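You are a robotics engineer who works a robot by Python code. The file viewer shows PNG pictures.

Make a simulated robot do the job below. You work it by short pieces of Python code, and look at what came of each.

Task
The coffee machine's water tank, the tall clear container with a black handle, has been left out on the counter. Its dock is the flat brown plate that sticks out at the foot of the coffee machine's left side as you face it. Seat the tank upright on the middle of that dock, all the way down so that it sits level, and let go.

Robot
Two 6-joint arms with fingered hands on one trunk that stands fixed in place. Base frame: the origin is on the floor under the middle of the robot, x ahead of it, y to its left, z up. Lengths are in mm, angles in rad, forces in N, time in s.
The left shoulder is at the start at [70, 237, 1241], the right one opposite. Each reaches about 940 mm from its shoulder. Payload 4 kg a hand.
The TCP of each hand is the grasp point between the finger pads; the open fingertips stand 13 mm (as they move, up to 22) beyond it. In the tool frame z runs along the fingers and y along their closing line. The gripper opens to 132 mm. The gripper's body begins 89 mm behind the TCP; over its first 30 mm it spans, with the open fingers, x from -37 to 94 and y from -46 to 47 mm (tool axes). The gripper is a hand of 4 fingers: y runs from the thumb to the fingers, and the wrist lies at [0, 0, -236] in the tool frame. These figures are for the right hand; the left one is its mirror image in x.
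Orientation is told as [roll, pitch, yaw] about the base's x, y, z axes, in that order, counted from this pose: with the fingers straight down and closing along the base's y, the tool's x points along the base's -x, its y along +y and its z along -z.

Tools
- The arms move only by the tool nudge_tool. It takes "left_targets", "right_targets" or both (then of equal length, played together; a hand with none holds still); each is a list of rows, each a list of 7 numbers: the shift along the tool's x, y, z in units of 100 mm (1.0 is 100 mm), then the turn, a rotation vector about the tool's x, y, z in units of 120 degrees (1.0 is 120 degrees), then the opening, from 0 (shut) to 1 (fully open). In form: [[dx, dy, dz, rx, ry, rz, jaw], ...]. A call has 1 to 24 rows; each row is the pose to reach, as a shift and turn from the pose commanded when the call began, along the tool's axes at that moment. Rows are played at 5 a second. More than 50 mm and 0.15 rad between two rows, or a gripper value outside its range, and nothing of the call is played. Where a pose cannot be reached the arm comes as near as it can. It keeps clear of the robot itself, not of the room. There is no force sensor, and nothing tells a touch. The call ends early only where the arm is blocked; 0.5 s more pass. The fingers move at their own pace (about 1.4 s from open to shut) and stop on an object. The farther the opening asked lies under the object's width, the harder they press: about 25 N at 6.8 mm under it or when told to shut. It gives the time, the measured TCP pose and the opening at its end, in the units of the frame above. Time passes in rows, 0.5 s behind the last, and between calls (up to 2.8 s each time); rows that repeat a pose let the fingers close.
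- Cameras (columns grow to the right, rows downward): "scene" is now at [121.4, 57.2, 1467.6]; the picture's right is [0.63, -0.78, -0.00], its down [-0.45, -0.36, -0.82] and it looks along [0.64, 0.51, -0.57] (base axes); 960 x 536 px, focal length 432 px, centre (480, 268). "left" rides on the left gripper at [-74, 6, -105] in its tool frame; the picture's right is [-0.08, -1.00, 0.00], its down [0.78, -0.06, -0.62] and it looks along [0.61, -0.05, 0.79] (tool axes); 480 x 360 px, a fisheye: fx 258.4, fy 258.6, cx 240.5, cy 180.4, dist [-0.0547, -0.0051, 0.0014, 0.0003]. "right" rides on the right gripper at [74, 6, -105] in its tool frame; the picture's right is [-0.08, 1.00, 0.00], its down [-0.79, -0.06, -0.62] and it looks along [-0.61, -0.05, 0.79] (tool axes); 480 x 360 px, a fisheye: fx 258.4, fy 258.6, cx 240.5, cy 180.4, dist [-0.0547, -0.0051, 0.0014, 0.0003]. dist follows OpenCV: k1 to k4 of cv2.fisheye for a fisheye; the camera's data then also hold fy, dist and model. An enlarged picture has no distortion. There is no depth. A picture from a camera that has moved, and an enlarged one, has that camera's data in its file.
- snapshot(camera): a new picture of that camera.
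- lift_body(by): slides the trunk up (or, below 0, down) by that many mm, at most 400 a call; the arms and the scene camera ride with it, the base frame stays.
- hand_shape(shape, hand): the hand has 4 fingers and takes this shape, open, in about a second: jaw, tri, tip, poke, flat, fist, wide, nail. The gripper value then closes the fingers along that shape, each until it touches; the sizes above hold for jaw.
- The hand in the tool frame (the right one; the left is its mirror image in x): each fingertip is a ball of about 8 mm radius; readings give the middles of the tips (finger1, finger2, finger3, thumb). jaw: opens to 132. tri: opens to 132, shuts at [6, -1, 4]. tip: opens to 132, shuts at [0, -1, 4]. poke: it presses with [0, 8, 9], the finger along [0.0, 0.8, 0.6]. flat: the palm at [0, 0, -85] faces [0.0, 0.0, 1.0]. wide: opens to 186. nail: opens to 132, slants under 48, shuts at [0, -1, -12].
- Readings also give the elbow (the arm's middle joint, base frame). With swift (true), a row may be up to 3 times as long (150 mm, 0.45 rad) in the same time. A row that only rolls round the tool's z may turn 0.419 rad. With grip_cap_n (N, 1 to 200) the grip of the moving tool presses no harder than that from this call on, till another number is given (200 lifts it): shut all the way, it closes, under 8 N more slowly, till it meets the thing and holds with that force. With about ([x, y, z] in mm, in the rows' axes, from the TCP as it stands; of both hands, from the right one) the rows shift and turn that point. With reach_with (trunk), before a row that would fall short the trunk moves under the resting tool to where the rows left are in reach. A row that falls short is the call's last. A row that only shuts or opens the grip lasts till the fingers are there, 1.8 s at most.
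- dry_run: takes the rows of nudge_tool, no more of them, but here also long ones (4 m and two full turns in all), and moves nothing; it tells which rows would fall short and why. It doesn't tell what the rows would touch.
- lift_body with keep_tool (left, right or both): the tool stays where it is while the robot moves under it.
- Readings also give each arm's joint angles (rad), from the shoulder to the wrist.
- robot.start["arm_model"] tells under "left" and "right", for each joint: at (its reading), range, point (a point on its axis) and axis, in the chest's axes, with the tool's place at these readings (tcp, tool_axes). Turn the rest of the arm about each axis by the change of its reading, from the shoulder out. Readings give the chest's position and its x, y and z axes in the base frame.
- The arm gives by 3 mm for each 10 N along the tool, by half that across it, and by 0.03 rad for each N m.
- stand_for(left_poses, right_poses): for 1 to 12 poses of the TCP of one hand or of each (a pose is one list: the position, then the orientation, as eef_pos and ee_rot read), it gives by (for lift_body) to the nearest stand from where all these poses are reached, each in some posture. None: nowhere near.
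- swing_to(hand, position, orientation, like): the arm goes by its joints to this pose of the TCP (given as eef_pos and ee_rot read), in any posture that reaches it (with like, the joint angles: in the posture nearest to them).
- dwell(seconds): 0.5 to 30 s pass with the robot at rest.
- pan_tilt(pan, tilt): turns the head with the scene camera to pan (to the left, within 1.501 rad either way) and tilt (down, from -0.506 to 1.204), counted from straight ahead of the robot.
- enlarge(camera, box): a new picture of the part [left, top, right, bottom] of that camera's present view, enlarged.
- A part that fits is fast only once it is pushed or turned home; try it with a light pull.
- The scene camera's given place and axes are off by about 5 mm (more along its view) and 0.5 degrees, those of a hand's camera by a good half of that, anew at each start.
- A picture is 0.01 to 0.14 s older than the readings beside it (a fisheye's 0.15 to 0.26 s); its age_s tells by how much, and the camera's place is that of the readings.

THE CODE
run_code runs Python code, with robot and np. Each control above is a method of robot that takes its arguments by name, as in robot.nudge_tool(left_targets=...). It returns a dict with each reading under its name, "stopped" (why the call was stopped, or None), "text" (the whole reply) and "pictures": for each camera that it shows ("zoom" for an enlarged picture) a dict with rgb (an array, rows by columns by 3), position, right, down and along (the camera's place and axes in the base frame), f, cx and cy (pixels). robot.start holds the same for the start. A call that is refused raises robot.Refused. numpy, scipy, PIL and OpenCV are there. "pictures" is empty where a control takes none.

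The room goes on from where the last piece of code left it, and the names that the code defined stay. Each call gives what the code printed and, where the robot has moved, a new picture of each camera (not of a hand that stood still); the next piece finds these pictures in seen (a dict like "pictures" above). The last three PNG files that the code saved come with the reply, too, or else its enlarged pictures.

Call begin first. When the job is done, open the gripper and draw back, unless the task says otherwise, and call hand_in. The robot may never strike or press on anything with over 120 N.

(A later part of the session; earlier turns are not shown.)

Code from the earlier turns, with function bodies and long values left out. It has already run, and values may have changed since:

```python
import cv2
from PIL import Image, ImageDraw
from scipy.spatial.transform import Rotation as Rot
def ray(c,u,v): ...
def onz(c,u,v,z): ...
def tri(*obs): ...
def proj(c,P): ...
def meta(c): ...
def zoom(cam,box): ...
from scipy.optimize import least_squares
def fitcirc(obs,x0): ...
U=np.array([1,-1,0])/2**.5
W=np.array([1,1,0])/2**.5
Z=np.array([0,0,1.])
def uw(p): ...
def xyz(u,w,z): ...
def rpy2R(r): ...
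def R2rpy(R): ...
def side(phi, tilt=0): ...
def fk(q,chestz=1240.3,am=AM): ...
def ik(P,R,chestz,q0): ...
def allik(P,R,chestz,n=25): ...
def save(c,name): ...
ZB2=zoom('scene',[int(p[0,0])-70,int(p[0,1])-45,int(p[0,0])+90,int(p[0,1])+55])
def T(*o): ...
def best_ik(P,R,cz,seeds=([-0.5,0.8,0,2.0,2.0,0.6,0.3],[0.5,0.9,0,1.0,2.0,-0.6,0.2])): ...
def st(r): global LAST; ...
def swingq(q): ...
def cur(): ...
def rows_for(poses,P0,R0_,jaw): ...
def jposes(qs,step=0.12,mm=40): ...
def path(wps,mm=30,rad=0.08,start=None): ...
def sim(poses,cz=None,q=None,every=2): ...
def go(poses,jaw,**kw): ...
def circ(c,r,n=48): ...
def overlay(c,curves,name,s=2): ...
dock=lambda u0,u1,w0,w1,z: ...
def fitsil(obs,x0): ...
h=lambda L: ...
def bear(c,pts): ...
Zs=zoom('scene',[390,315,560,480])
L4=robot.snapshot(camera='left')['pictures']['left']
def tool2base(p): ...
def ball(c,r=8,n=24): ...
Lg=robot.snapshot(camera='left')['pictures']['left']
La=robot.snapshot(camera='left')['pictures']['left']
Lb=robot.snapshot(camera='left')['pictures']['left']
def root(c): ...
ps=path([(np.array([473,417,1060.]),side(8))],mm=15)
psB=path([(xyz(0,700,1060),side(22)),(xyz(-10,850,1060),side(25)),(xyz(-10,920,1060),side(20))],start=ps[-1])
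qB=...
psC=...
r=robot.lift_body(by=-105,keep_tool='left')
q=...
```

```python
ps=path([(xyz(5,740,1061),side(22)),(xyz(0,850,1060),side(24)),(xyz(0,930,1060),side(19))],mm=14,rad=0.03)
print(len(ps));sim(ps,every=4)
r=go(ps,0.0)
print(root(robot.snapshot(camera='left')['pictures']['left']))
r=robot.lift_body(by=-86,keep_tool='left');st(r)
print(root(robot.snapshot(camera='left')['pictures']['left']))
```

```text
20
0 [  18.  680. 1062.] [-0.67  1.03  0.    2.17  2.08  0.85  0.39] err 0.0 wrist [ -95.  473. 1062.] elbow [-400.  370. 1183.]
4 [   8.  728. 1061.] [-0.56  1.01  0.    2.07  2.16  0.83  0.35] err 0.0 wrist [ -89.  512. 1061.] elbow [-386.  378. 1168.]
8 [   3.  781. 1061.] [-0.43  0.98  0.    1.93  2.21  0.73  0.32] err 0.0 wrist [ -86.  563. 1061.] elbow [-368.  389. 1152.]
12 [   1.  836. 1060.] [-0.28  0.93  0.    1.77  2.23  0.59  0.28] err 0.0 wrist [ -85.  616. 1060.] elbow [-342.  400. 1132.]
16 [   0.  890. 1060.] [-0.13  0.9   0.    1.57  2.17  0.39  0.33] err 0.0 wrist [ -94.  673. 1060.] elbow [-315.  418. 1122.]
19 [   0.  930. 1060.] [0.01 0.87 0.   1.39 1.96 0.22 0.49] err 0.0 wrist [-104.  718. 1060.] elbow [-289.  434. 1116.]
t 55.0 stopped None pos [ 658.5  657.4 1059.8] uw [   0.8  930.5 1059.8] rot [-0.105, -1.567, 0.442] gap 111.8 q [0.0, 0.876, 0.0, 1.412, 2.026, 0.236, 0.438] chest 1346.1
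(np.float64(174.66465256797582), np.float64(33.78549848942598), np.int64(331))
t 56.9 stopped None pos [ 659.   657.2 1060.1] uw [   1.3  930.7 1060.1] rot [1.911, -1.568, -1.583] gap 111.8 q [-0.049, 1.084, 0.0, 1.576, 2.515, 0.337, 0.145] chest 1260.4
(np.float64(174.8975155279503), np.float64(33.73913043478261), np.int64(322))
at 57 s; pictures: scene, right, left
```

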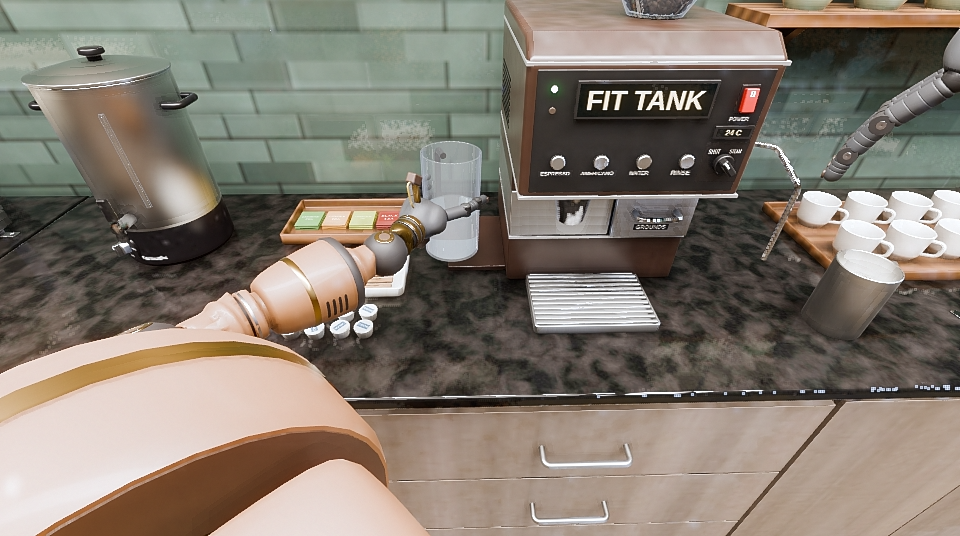

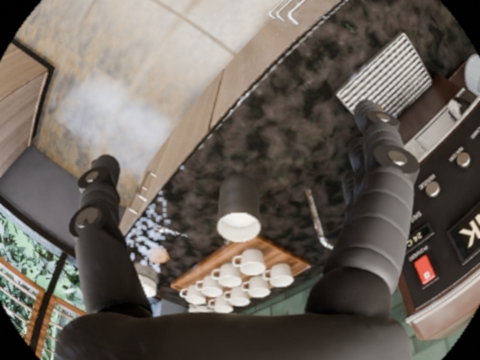

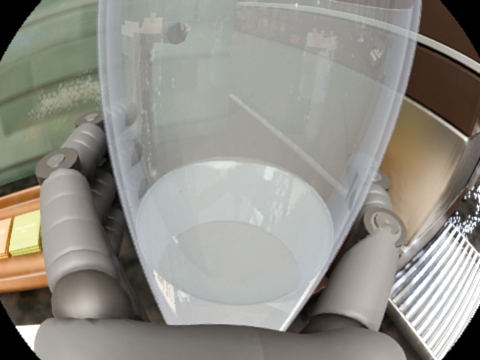

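```python
cz=LAST['chest position'][2]
qn=np.array(LAST['left_joint angles']);pm,Rm,_=fk(qn,cz);P,R=cur();print('model off',P-pm,np.degrees(Rot.from_matrix(R@Rm.T).as_rotvec()))
qB,e=ik(xyz(8,985,1060),side(2),cz,[0.25,1.0,0,1.15,2.5,-0.3,0.0]);print(qB,e)
ps=jposes([qB],0.025,10)
for p,Rr in ps: print(uw(p).round(),'tilt %.1f'%np.degrees(np.arccos(-Rr[2,0])),'yaw %.1f'%np.degrees(np.arctan2(Rr[1,2],Rr[0,2])))
print(robot.dry_run(left_targets=rows_for(ps,P,R,0.0))['text'])
```

```text
model off [ 2.052  1.033 -1.681] [ 0.003  0.086 -0.062]
[ 0.292  0.968  0.     1.101  2.448 -0.347  0.034] 4.2128599151015517e-13
[   1.  937. 1061.] tilt 0.3 yaw 17.8
[   2.  943. 1061.] tilt 0.5 yaw 16.7
[   2.  949. 1062.] tilt 0.6 yaw 15.6
[   2.  955. 1062.] tilt 0.7 yaw 14.5
[   2.  960. 1062.] tilt 0.8 yaw 13.4
[   2.  964. 1062.] tilt 0.8 yaw 12.2
[   3.  969. 1062.] tilt 0.8 yaw 11.1
[   3.  973. 1062.] tilt 0.8 yaw 9.8
[   4.  976. 1061.] tilt 0.7 yaw 8.6
[   4.  979. 1061.] tilt 0.6 yaw 7.4
[   5.  982. 1060.] tilt 0.5 yaw 6.1
[   6.  984. 1060.] tilt 0.4 yaw 4.7
[   7.  986. 1059.] tilt 0.2 yaw 3.4
code37:6: RuntimeWarning: invalid value encountered in arccos
  for p,Rr in ps: print(uw(p).round(),'tilt %.1f'%np.degrees(np.arccos(-Rr[2,0])),'yaw %.1f'%np.degrees(np.arctan2(Rr[1,2],Rr[0,2])))
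[   9.  987. 1058.] tilt nan yaw 2.0
every row is in reach
left fingertips at the last pose, as now bent (base frame): [[707.0, 749.0, 1081.0], [707.0, 749.0, 1058.0], [707.0, 749.0, 1035.0], [710.0, 620.0, 1058.0]]
at 57 s; pictures: scene
```

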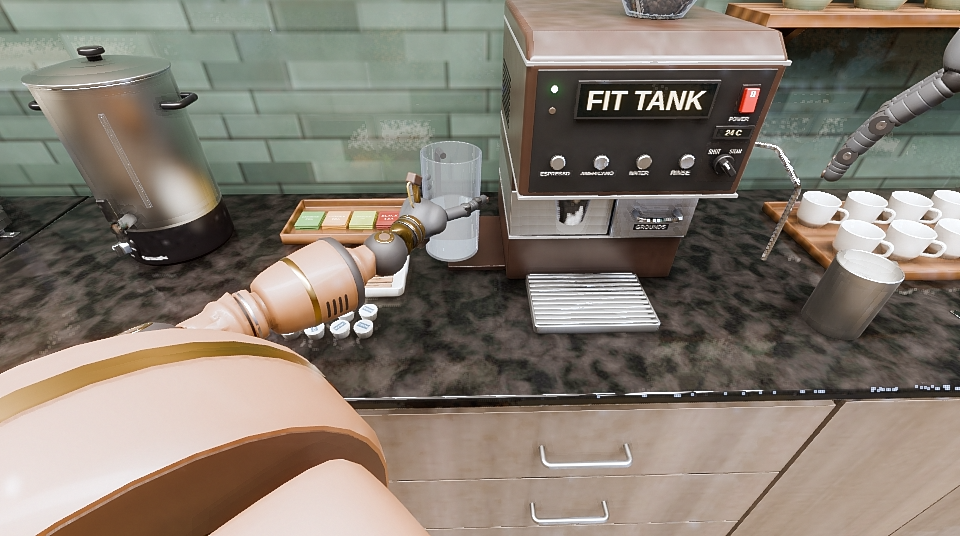

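```python
r=go(ps,0.0)
print(root(robot.snapshot(camera='left')['pictures']['left']))
Za=zoom('scene',[385,120,560,290])
```

```text
t 60.2 stopped None pos [ 704.7  691.4 1058.1] uw [   9.4  987.2 1058.1] rot [-0.972, -1.569, 1.013] gap 111.8 q [0.284, 0.97, 0.0, 1.11, 2.457, -0.335, 0.028] chest 1260.4
(np.float64(177.6727272727273), np.float64(32.18636363636364), np.int64(220))
at 60 s; pictures: scene, left, 090_zoom.png
```

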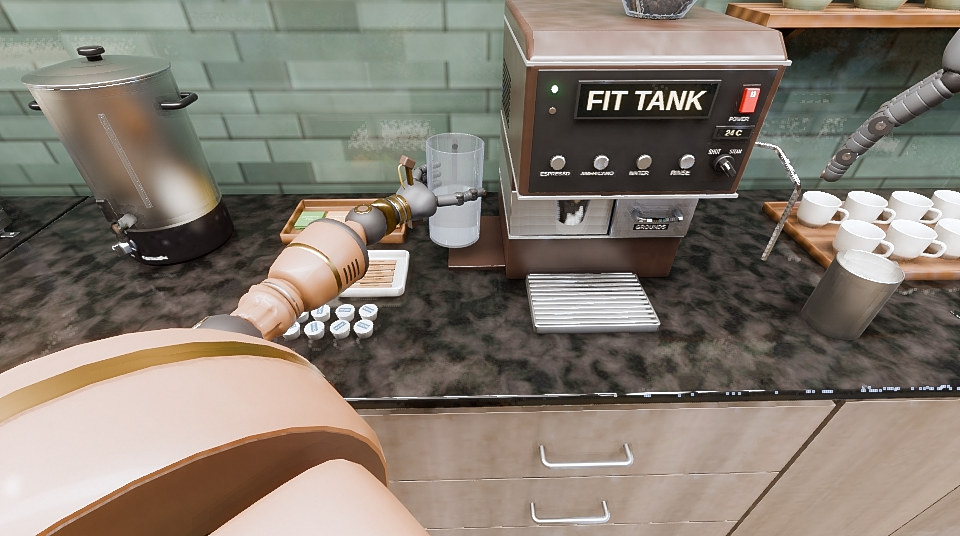

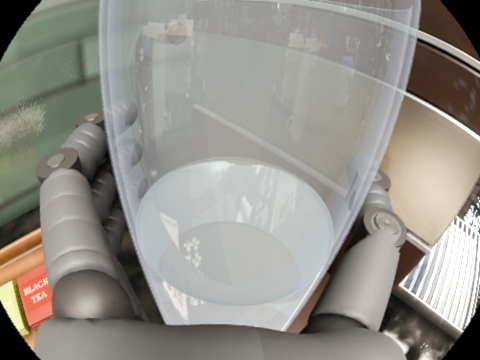

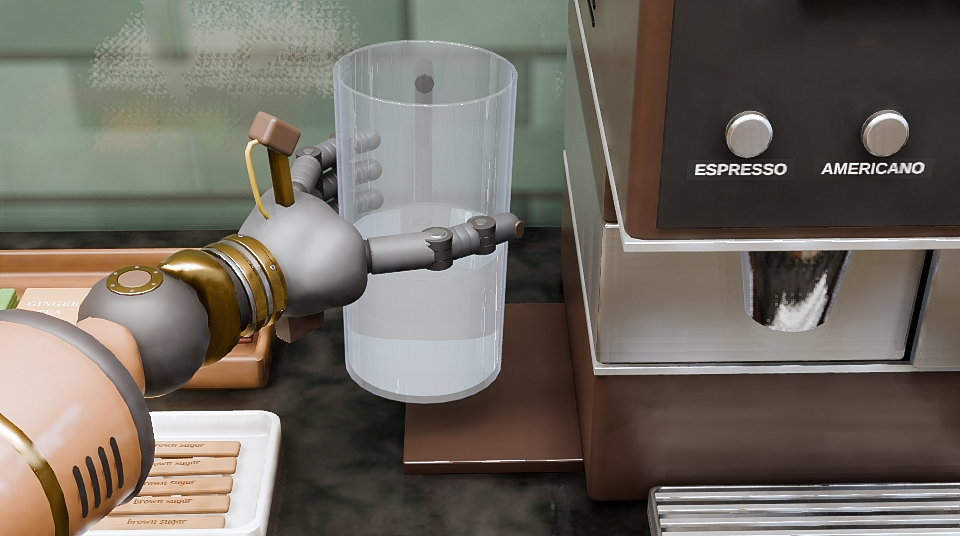

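```python
r=go(path([(xyz(12,998,1056),side(-4))],mm=6,rad=0.025),0.0)
r=robot.lift_body(by=-70,keep_tool='left');st(r)
ps=path([(xyz(22,1011,1045),side(-11))],mm=6,rad=0.025);sim(ps,every=3)
r=go(ps,0.0)
S5=robot.snapshot(camera='scene')['pictures']['scene']
p=proj(S5,[xyz(50,1011,1140),xyz(50,900,885)]);print(p)
Zb=zoom('scene',[400,int(p[0,1])-20,550,int(p[1,1])+8]);print(meta(Zb))
```

```text
t 61.7 stopped None pos [ 713.8  696.9 1056.6] uw [  12.   997.5 1056.6] rot [-2.879, -1.569, 2.807] gap 111.8 q [0.449, 0.923, 0.0, 0.89, 2.386, -0.599, -0.014] chest 1260.4
t 63.5 stopped None pos [ 713.4  697.9 1055.6] uw [  11.   997.9 1055.6] rot [-2.902, -1.57, 2.83] gap 111.8 q [0.45, 1.014, 0.0, 1.026, 2.246, -0.543, 0.239] chest 1191.6
0 [  13. 1001. 1053.] [ 0.51  0.98  0.    0.96  2.22 -0.61  0.21] err 0.0 wrist [-169.  850. 1053.] elbow [-241.  515. 1034.]
3 [  20. 1008. 1047.] [ 0.66  0.93  0.    0.76  2.17 -0.79  0.12] err 0.0 wrist [-173.  872. 1047.] elbow [-210.  531. 1042.]
4 [  22. 1011. 1045.] [ 0.73  0.91  0.    0.68  2.15 -0.85  0.09] err 0.0 wrist [-174.  879. 1045.] elbow [-198.  537. 1048.]
t 65.2 stopped None pos [ 729.9  698.8 1044.8] uw [  22.  1010.2 1044.8] rot [-0.031, -1.563, -0.159] gap 111.8 q [0.698, 0.922, 0.0, 0.726, 2.15, -0.833, 0.112] chest 1191.6
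[[470.988 109.543]
 [473.357 245.5  ]]
{'position': array([ 117.7,   63.1, 1413.8]), 'right': array([ 0.683, -0.73 , -0.   ]), 'down': array([-0.444, -0.415, -0.794]), 'along': array([ 0.58 ,  0.543, -0.607]), 'f': 1410.3, 'cx': 496.3, 'cy': 585.0, 'age_s': 0.018}
at 65 s; pictures: scene, right, left, 096_zoom.png
```

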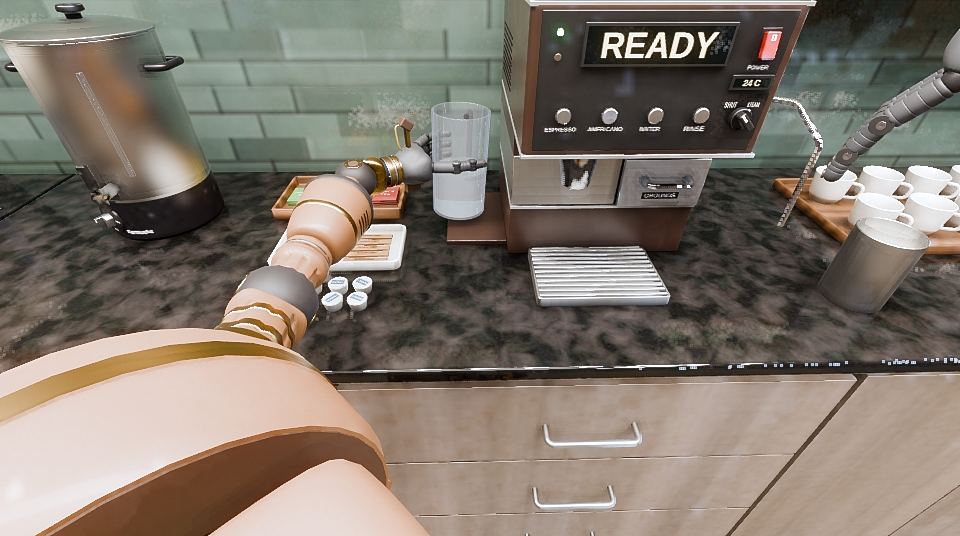

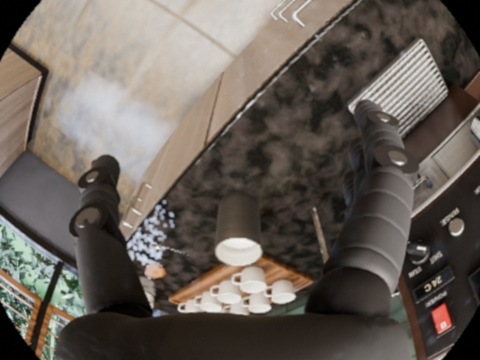

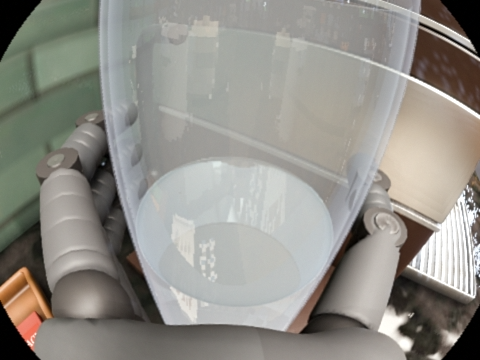

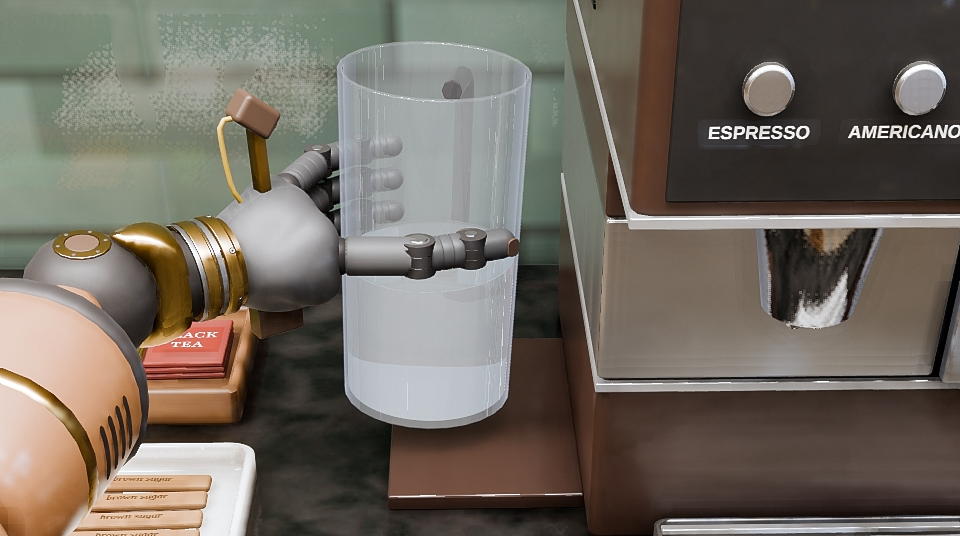

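```python
def fitc_z(c,pts,z,x0,r=None):
    def f(x):
        out=[]
        cc=proj(c,circ([x[0],x[1],z],r or x[2],720))
        for p in pts: out.append(np.min(np.linalg.norm(cc-np.array(p),axis=1))*np.sign(np.hypot(*(onz(c,*p,z)[:2]-x[:2]))-(r or x[2])))
        return out
    s=least_squares(f,x0,diff_step=1e-3);return uw([s.x[0],s.x[1],z]).round(1),s.x[2].round(1),np.round(s.fun,1)
# reference: the tank standing on the counter
print('ref rim',fitc_z(Zs,[(358,135),(582,135),(470,51),(470,222),(395,70),(545,72)],1101,[470,415,60]))
print('ref foot',fitc_z(Zs,[(470,455),(564,378),(530,436),(420,443)],883,[470,415,58],58))
P,R=cur();print('tcp',uw(P))
print('rim',fitc_z(Zb,[(337,68),(532,72),(430,42),(440,101),(370,48),(500,92),(370,92)],P[2]+91,[P[0],P[1],60]))
print('foot',fitc_z(Zb,[(345,392),(509,396),(428,429),(380,421),(480,420)],P[2]-127,[P[0],P[1],58]))
print('foot r58',fitc_z(Zb,[(345,392),(509,396),(428,429),(380,421),(480,420)],P[2]-127,[P[0],P[1],58],58))
print('dock',[uw(onz(Zb,*p,897)).round(1) for p in [(389,496),(582,493),(563,338)]])
L6=robot.snapshot(camera='left')['pictures']['left']
ZH1=zoom('left',[60,0,220,330]);ZH2=zoom('left',[270,0,440,330])
```

```text
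ref rim (array([  41.4,  629. , 1101. ]), np.float64(59.8), array([-0.8,  0.4, -1.2,  0.4,  2. , -0.5]))
ref foot (array([ 39.9, 626.7, 883. ]), np.float64(58.0), array([-0.7,  0.4, -0.3,  0.6]))
tcp [  21.991 1010.243 1044.8  ]
rim (array([  30.2, 1022.3, 1135.8]), np.float64(60.5), array([ 1. ,  0.5, -2.4,  0.1,  0. , -0.4, -1.9]))
foot (array([  20. , 1011.3,  917.8]), np.float64(59.2), array([ 0.3, -0.4,  0.3, -1. ,  0.9]))
foot r58 (array([  19.8, 1009.6,  917.8]), np.float64(58.0), array([ 1.5,  0.8, -0.2, -1.3,  0.9]))
dock [array([ -6.2, 902.4, 897. ]), array([121. , 901.7, 897. ]), array([ 124. , 1120.2,  897. ])]
at 65 s; pictures: 099_zoom.png, 100_zoom.png
```

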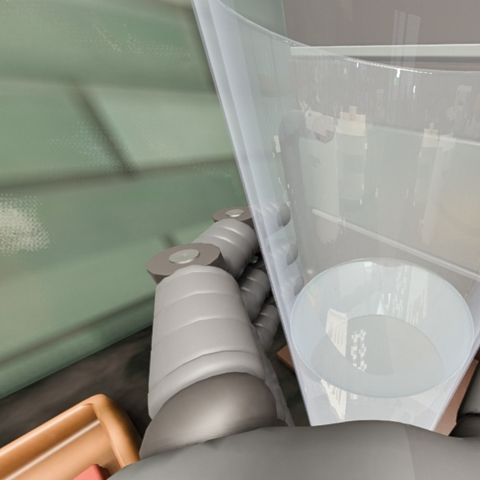

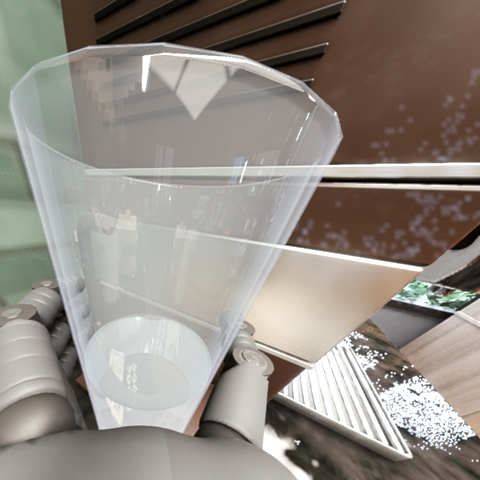

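```python
a=L4['rgb'];b=L6['rgb']
im=Image.fromarray(np.vstack([np.hstack([a[:330,70:200],b[:330,70:200],a[:330,260:440],b[:330,260:440]])])).resize((620*3,990),Image.BICUBIC);im.save('cmp.png')
def cyl_edges(c_tool,ax,r0=57.6,tap=0.011):
    # silhouette of a cone, axis through c_tool along ax (tool frame, up)
    cam=np.array([-74,6,-105.]);out=[[],[]]
    for hgt in np.linspace(-110,90,30):
        C=c_tool+ax*hgt;rr=r0+tap*hgt;v=cam-C;v-=ax*(v@ax);d=np.linalg.norm(v);v/=d;n=np.cross(ax,v);al=np.arccos(rr/d)
        for i,s in enumerate((1,-1)): out[i].append(C+rr*(np.cos(al)*v+s*np.sin(al)*n))
    return [np.array(o) for o in out]
for nm,img in (('L4',a),('L6',b)):
    g=cv2.GaussianBlur(img.astype(float),(0,0),0.8);gx=np.linalg.norm(np.gradient(g,axis=1),axis=2)
    for row,(l0,r0) in {15:(95,420),45:(97,413),75:(100,405),100:(102,397),285:(151,315),305:(162,298),318:(168,287)}.items():
        l=l0-9+np.argmax(gx[row-1:row+2,l0-9:l0+10].mean(0));rr=r0-9+np.argmax(gx[row-1:row+2,r0-9:r0+10].mean(0));print(nm,row,l,rr,rr-l)
```

```text
L4 15 89 422 333
L4 45 90 417 327
L4 75 93 413 320
L4 100 96 403 307
L4 285 151 314 163
L4 305 161 300 139
L4 318 168 291 123
L6 15 99 423 324
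L6 45 99 415 316
L6 75 100 409 309
L6 100 102 401 299
L6 285 148 317 169
L6 305 156 304 148
L6 318 162 294 132
at 65 s; pictures: cmp.png
```

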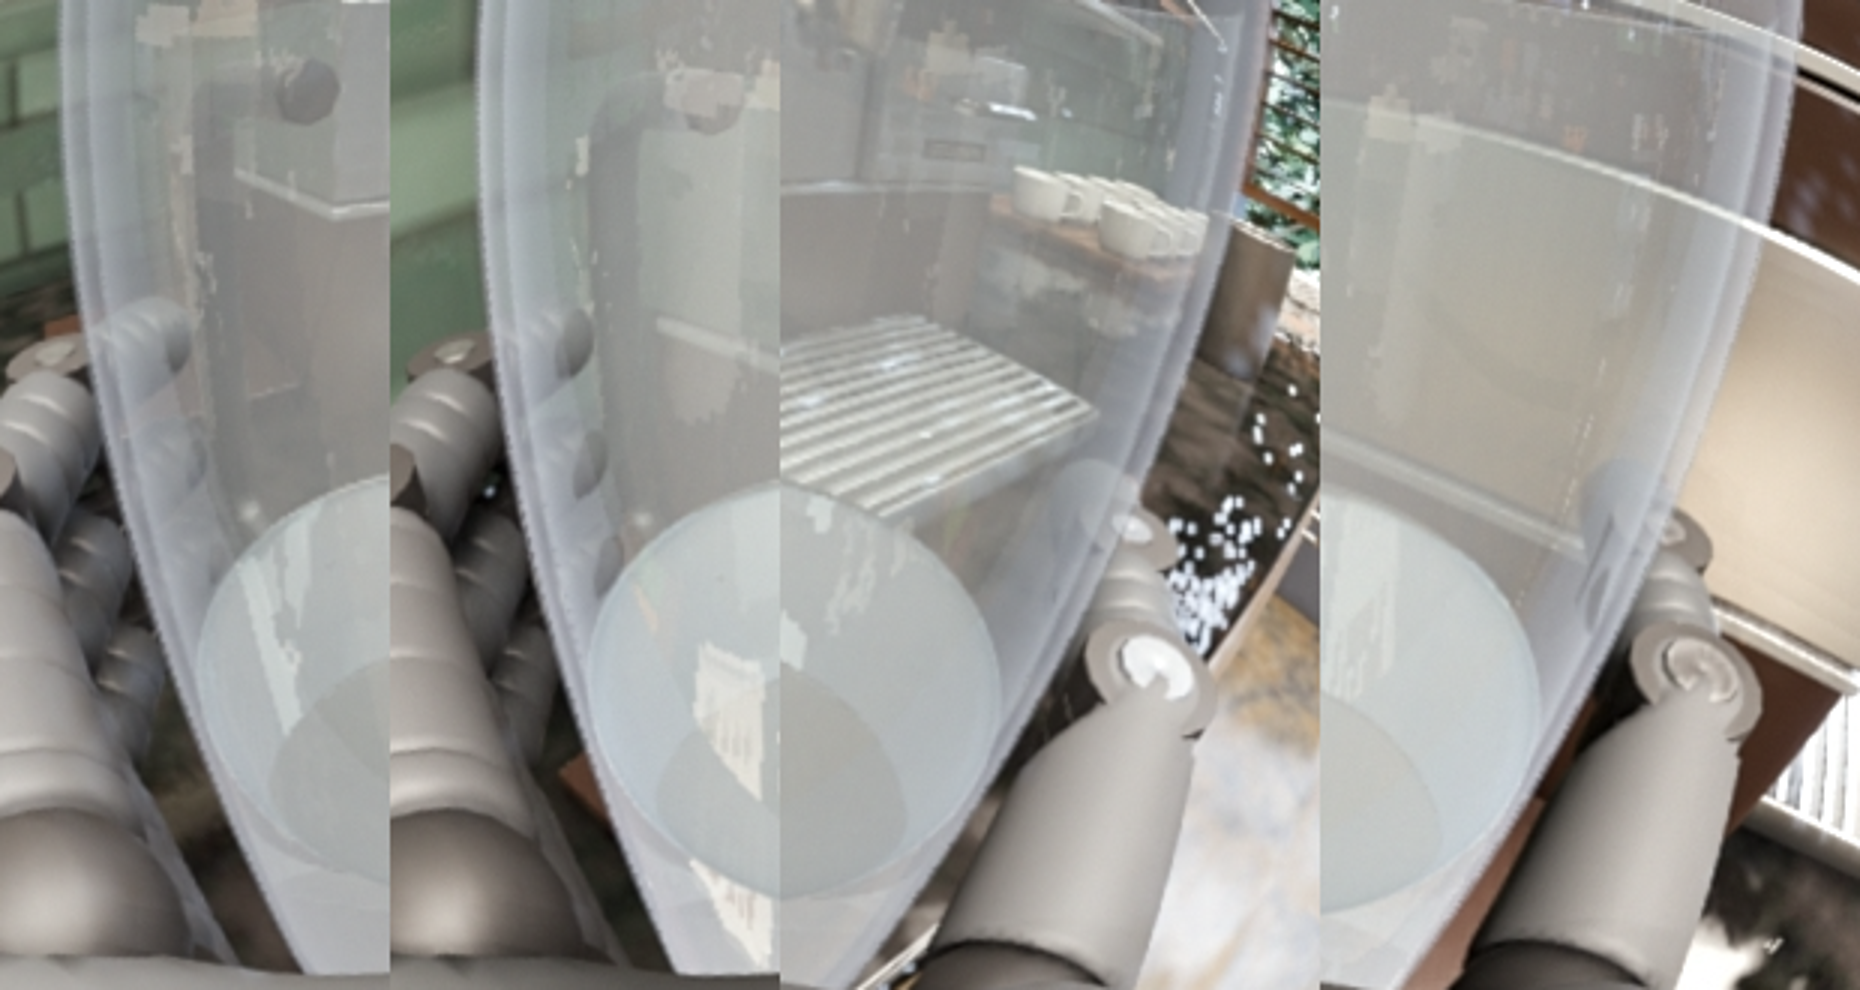

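```python
camT=dict(L6);camT.update(position=np.array([-74,6,-105.]))
P,R=cur()
for k in ('right','down','along'): camT[k]=R.T@L6[k]
def edges(img):
    g=cv2.GaussianBlur(img.astype(float),(0,0),0.8);gx=np.linalg.norm(np.gradient(g,axis=1),axis=2);pts=[]
    for row,(l0,r0) in {45:(95,415),75:(97,409),100:(100,401),285:(150,315),305:(159,301),318:(165,291)}.items():
        for c0 in (l0,r0):
            s=gx[row-1:row+2,c0-9:c0+10].mean(0);i=int(np.clip(np.argmax(s),1,len(s)-2));d=0.5*(s[i-1]-s[i+1])/(s[i-1]-2*s[i]+s[i+1])
            pts.append((c0-9+i+d,row))
    return pts
def fitaxis(pts,rad=58.5):
    def f(x):
        C=np.array([0,x[0],x[1]]);ax=np.array([-1,x[2],x[3]]);ax/=np.linalg.norm(ax);out=[]
        for u,v in pts:
            o,d=ray(camT,u,v);n=np.cross(d,ax);n/=np.linalg.norm(n);out.append(abs((C-o)@n)-rad)
        return out
    s=least_squares(f,[0,0,0,0]);return s.x,np.round(s.fun,1)
x4,e=fitaxis(edges(L4['rgb']));print(x4,e)
x6,e=fitaxis(edges(L6['rgb']));print(x6,e)
d=x6-x4;print('shift y,z',d[:2],'lean deg toward y,z',np.degrees(d[2:]))
axb=R@np.array([-1,d[2],d[3]]);print('axis uw',uw(axb),np.degrees(uw(axb)[:2]))
```

```text
[ 0.402 -3.856  0.003 -0.014] [-0.  -0.5 -0.1  1.6  0.1 -0.7 -0.  -1.4 -0.1 -1.9 -0.1  2.8]
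[ 0.351 -3.04  -0.017  0.024] [-0.1 -0.   0.   0.2  0.  -0.2 -0.   0.  -0.   0.1  0.  -0.1]
shift y,z [-0.05   0.816] lean deg toward y,z [-1.115  2.162]
axis uw [0.048 0.01  1.   ] [2.777 0.551]
at 65 s; pictures: none, as the robot has not moved
```

```python
def onw(c,u,v,w):
    o,d=ray(c,u,v);return o+d*(w-o@W)/(d@W)
print('dock front bottom',uw(onw(Zb,390,509,902.4)),uw(onw(ZB2,292,414,903.5)),uw(onw(ZB2,291,398,903.5)))
P,R=cur();a=Z+0.044*U+0.017*W;a/=np.linalg.norm(a)
Rp=Rot.from_rotvec(np.cross(a,Z)).as_matrix()@R
ps=path([(xyz(41,1009,1038),Rp)],mm=4,rad=0.01);sim(ps,every=10)
r=go(ps,0.0)
Zc=zoom('scene',[400,89,550,253])
```

```text
dock front bottom [ -6.026 902.4   886.684] [ -7.522 903.5   886.639] [ -7.566 903.5   896.792]
0 [  25. 1010. 1044.] [ 0.72  0.91  0.    0.7   2.15 -0.84  0.09] err 0.0 wrist [-170.  878. 1044.] elbow [-198.  536. 1046.]
5 [  41. 1009. 1038.] [ 0.72  0.87  0.    0.68  2.19 -0.83  0.04] err 0.0 wrist [-154.  877. 1029.] elbow [-187.  535. 1040.]
t 66.8 stopped None pos [ 743.4  684.3 1036.7] uw [  41.8 1009.5 1036.7] rot [-2.948, -1.525, 2.76] gap 111.8 q [0.705, 0.876, 0.0, 0.709, 2.21, -0.812, 0.037] chest 1191.6
at 67 s; pictures: scene, left, 102_zoom.png
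```

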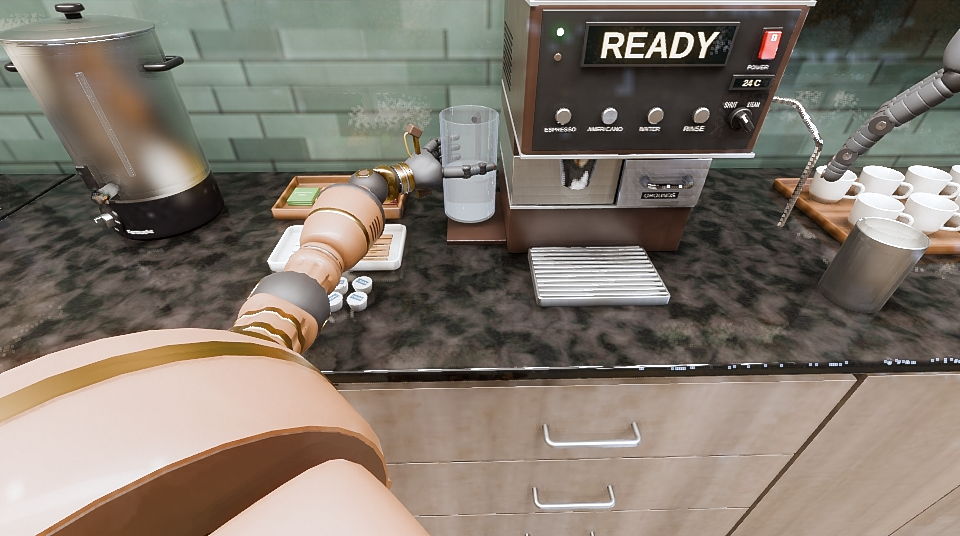

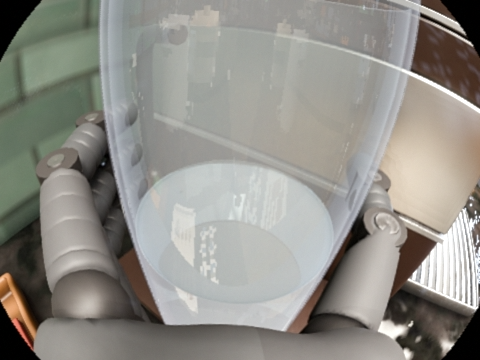

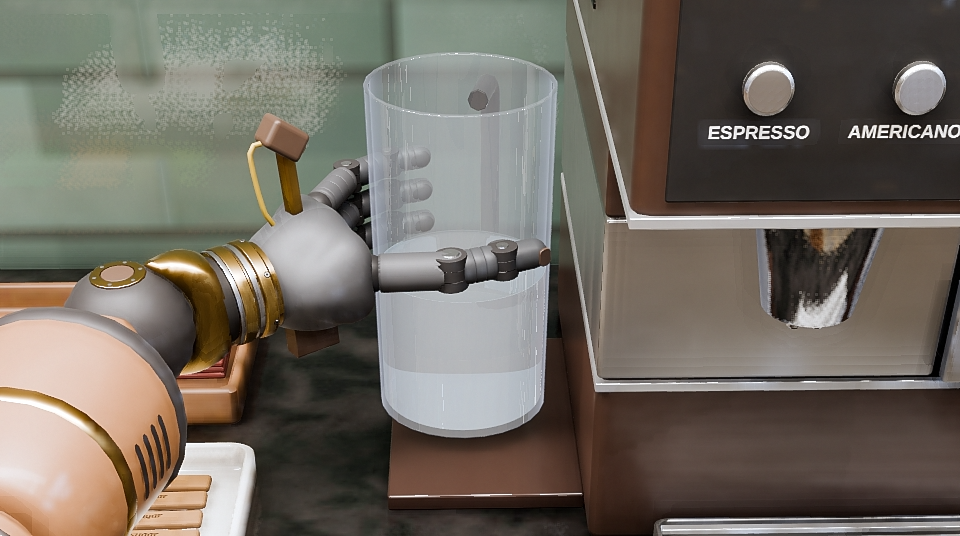

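```python
print('ref rim',fitc_z(Zs,[(358,135),(582,135),(470,51),(470,222),(395,70),(545,72)],1103,[470,415,60]))
print('ref foot',fitc_z(Zs,[(470,455),(564,378),(530,436),(420,443)],886.7,[470,415,58],58))
P,R=cur();print('tcp',uw(P))
rimC=[(364,82),(558,82),(461,53),(461,116),(400,59),(525,106),(400,107)]
footC=[(382,402),(545,402),(463,437),(415,429),(512,429)]
for dz in (-2,0,2):
  print('rim',fitc_z(Zc,rimC,P[2]+93+dz,[P[0],P[1],60]))
  print('foot',fitc_z(Zc,footC,P[2]-123.5+dz,[P[0],P[1],58],58.3))
x7,e=fitaxis(edges(seen['left']['rgb']));print(x7,e)
```

```text
ref rim (array([  41.3,  627.2, 1103. ]), np.float64(59.6), array([-0.9,  0.4, -1.2, -0.5,  1.9, -0.5]))
ref foot (array([ 39.9, 624.8, 886.7]), np.float64(58.0), array([-0.5,  0.2,  0.2,  0.7]))
tcp [  41.79  1009.536 1036.7  ]
rim (array([  46.5, 1021.7, 1127.7]), np.float64(60.7), array([ 0.2,  0.1, -1.1,  1.2,  0.4, -0.6, -1.3]))
foot (array([  45. , 1009.7,  911.2]), np.float64(58.0), array([ 0.6,  0.3, -0.1, -0.5,  0.2]))
rim (array([  46.5, 1015.5, 1129.7]), np.float64(60.2), array([ 0.2,  0.1, -1.1,  1.2,  0.4, -0.6, -1.3]))
foot (array([  45. , 1006.6,  913.2]), np.float64(58.0), array([ 0.3,  0.1, -0. , -0.4,  0.3]))
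rim (array([  46.4, 1009.3, 1131.7]), np.float64(59.8), array([ 0.2,  0.1, -1.1,  1.2,  0.4, -0.6, -1.2]))
foot (array([  45.1, 1003.5,  915.2]), np.float64(58.0), array([ 0.2, -0.2,  0.1, -0.4,  0.3]))
[ 0.062 -3.488 -0.021  0.019] [-0.  -1.   0.   2.  -0.1 -1.  -0.  -0.2 -0.   0.1  0.1  0.1]
at 67 s; pictures: none, as the robot has not moved
```

```python
P,R=cur()
r=go(path([(P+xyz(11,2,-4),R),(P+xyz(11,2,-11),R)],mm=2.5),0.0)
Zd=zoom('scene',[400,89,550,253])
Ze=zoom('scene',[435,185,525,250])
```

```text
t 68.7 stopped None pos [ 752.8  677.7 1026.7] uw [  53.1 1011.5 1026.7] rot [-2.974, -1.525, 2.786] gap 111.8 q [0.735, 0.846, 0.0, 0.661, 2.199, -0.82, -0.003] chest 1191.6
at 69 s; pictures: scene, left, 105_zoom.png, 106_zoom.png
```

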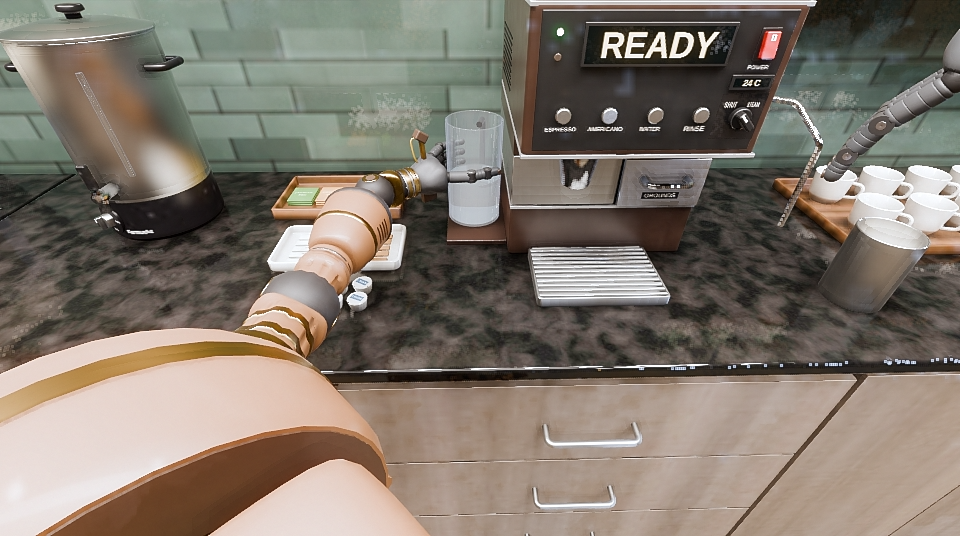

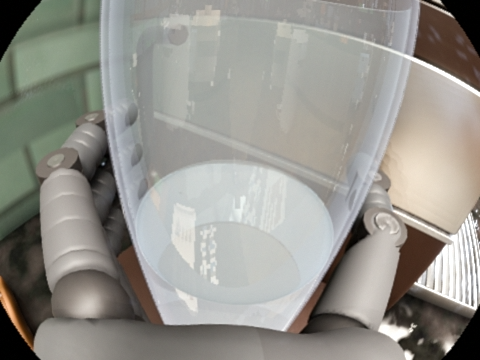

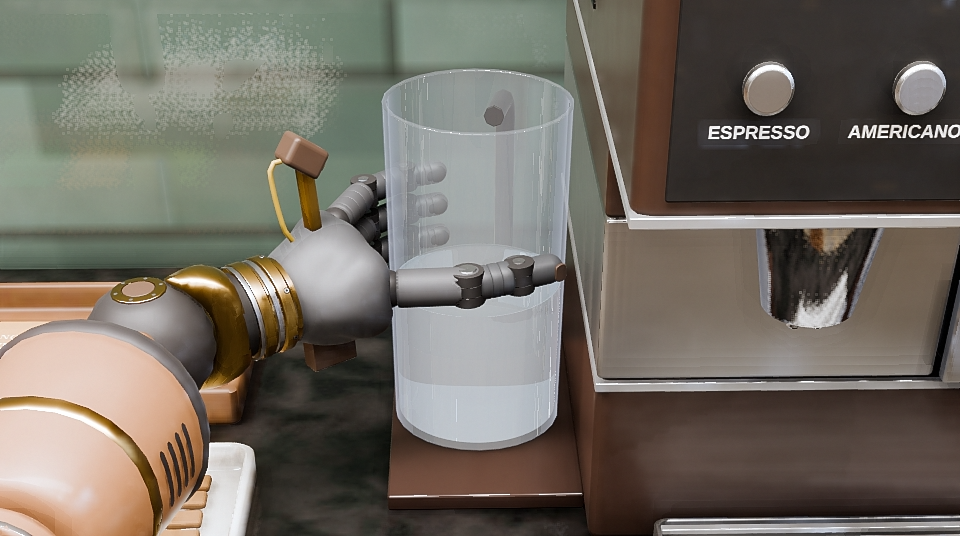

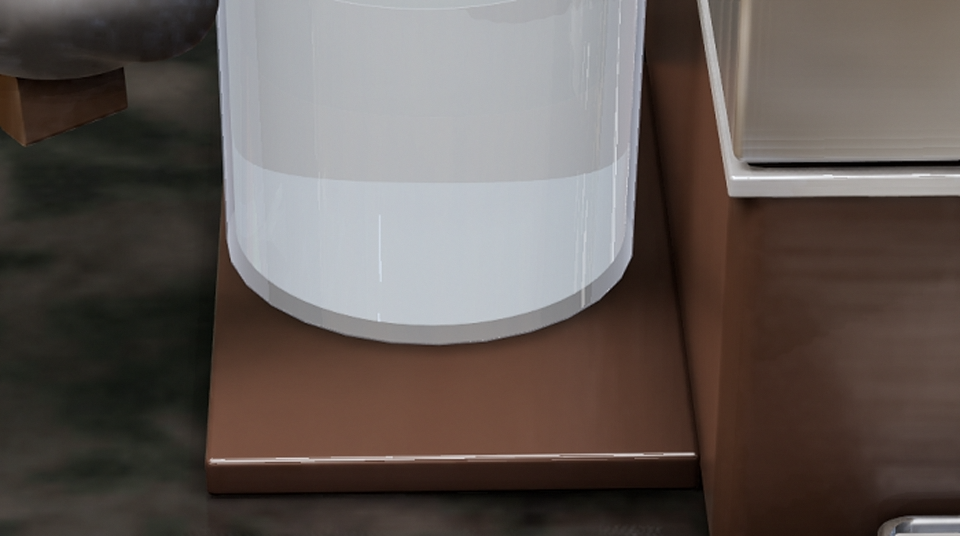

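```python
P,R=cur()
print('foot',fitc_z(Ze,[(229,250),(633,245),(435,345),(310,325),(550,325),(270,304),(590,305)],P[2]-123.5,[P[0],P[1],58]))
print('dock',[uw(onz(Ze,*p,897)).round(1) for p in [(207,462),(697,455)]])
def footrow(c):
    g=c['rgb'].astype(float)[300:420,415:455,2].mean(1);g=cv2.GaussianBlur(g.reshape(-1,1),(0,0),1.0).ravel();d=np.diff(g)
    ref=g[-30:].mean();i=np.nonzero(g>ref+35)[0].max();return 300+i+(g[i]-ref-35)/(g[i]-g[i+1])
print(P[2],footrow(Ze))
for k in range(4):
    P,R=cur();d=R.T@np.array([0,0,-2.])/100
    r=robot.nudge_tool(left_targets=[[*map(float,d),0,0,0,0.0]]*2);LAST=r
    c=zoom('scene',[435,185,525,250]);print(uw(r['left_eef_pos']),r['left_finger_gap'],footrow(c),r['stopped'])
```

```text
foot (array([  54.3, 1003.8,  903.2]), np.float64(57.1), array([ 0.6, -0.2,  0.7, -0.5,  0.6, -0.9, -0.2]))
dock [array([ -6.6, 901.3, 897. ]), array([121.2, 900.3, 897. ])]
1026.7 343.57173625273873
[  52.892 1011.587 1024.5  ] 111.8 348.88540388056106 None
[  52.538 1011.375 1023.4  ] 111.8 356.1372725690388 None
[  52.397 1011.092 1023.2  ] 111.8 357.7698137922118 None
[  51.902 1011.446 1022.9  ] 111.8 356.2869230515383 None
at 71 s; pictures: scene, left, 111_zoom.png, 113_zoom.png, 115_zoom.png
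```

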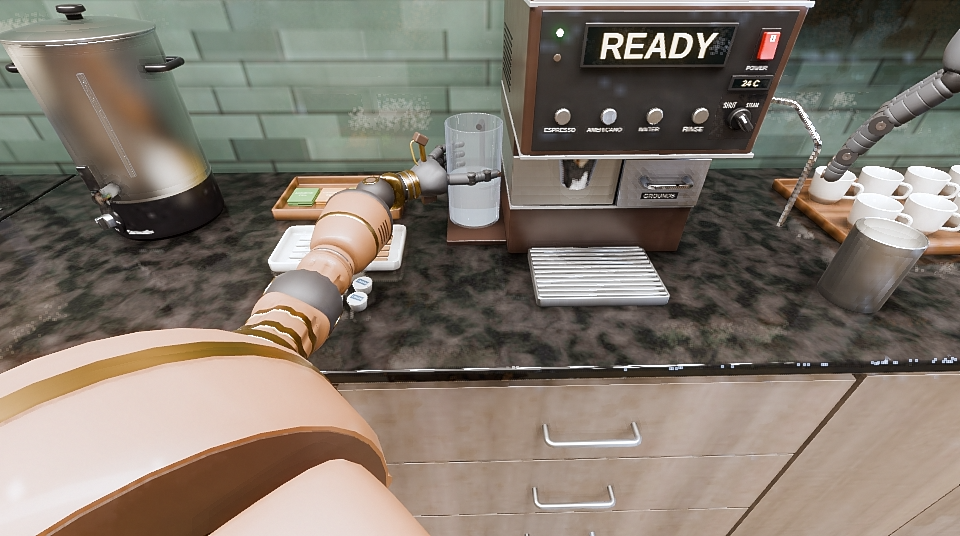

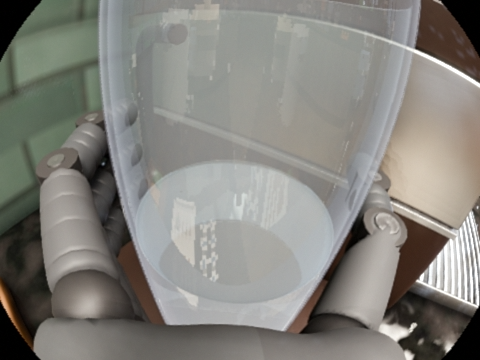

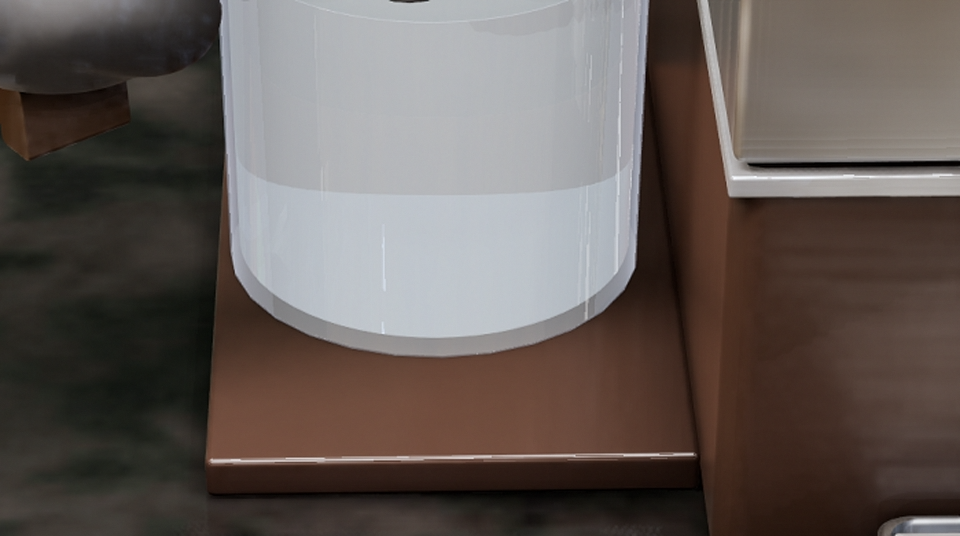

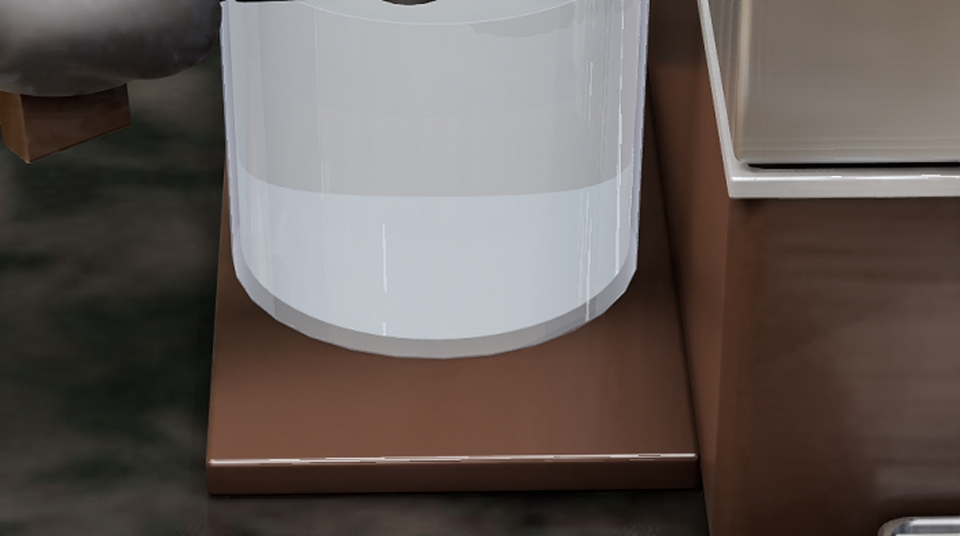

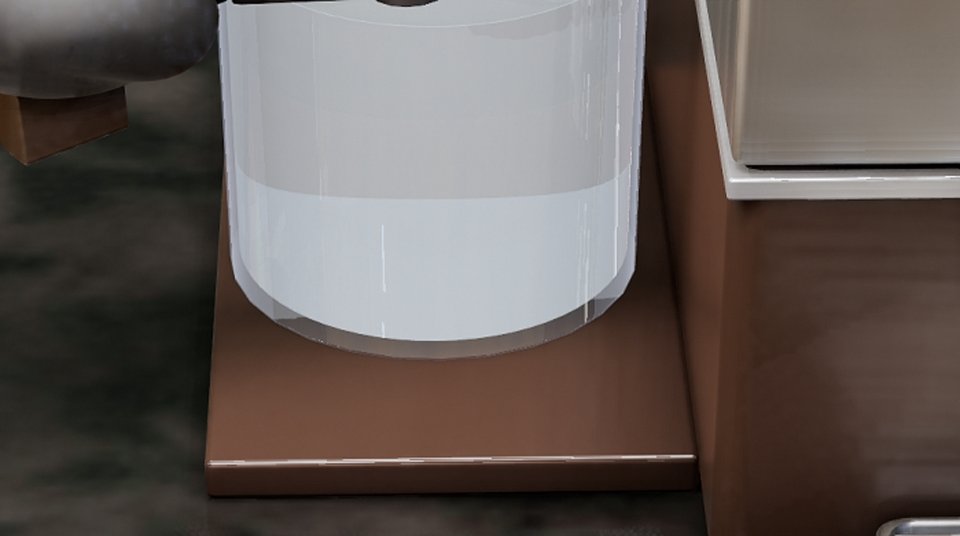

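```python
print('foot',fitc_z(c,[(232,270),(635,268),(440,360),(300,338),(570,336),(250,303),(622,296)],897,[752,678,58]))
print('dock',[uw(onz(c,*p,897)).round(1) for p in [(206,464),(696,457)]])
Zf=zoom('scene',[400,89,550,253])
overlay(Zf,[(dock(-6.6,122,901,1119,897),'red'),(circ(xyz(57.7,1010,897),57.5),'lime'),(circ(xyz(58,1010,1114),60),'lime')],'o1.png',2)
print(LAST['left_fingertips'])
```

```text
foot (array([  55.1, 1006.9,  897. ]), np.float64(57.7), array([ 0.1, -0.5, -2. ,  1. ,  1.5, -0.4,  0.2]))
dock [array([ -6.8, 901.5, 897. ]), array([121.2, 900.4, 897. ])]
[[-23.6, 57.0, 5.9], [-0.1, 56.7, 6.5], [22.9, 56.3, 6.3], [0.2, -72.2, 4.9]]
at 71 s; pictures: o1.png
```

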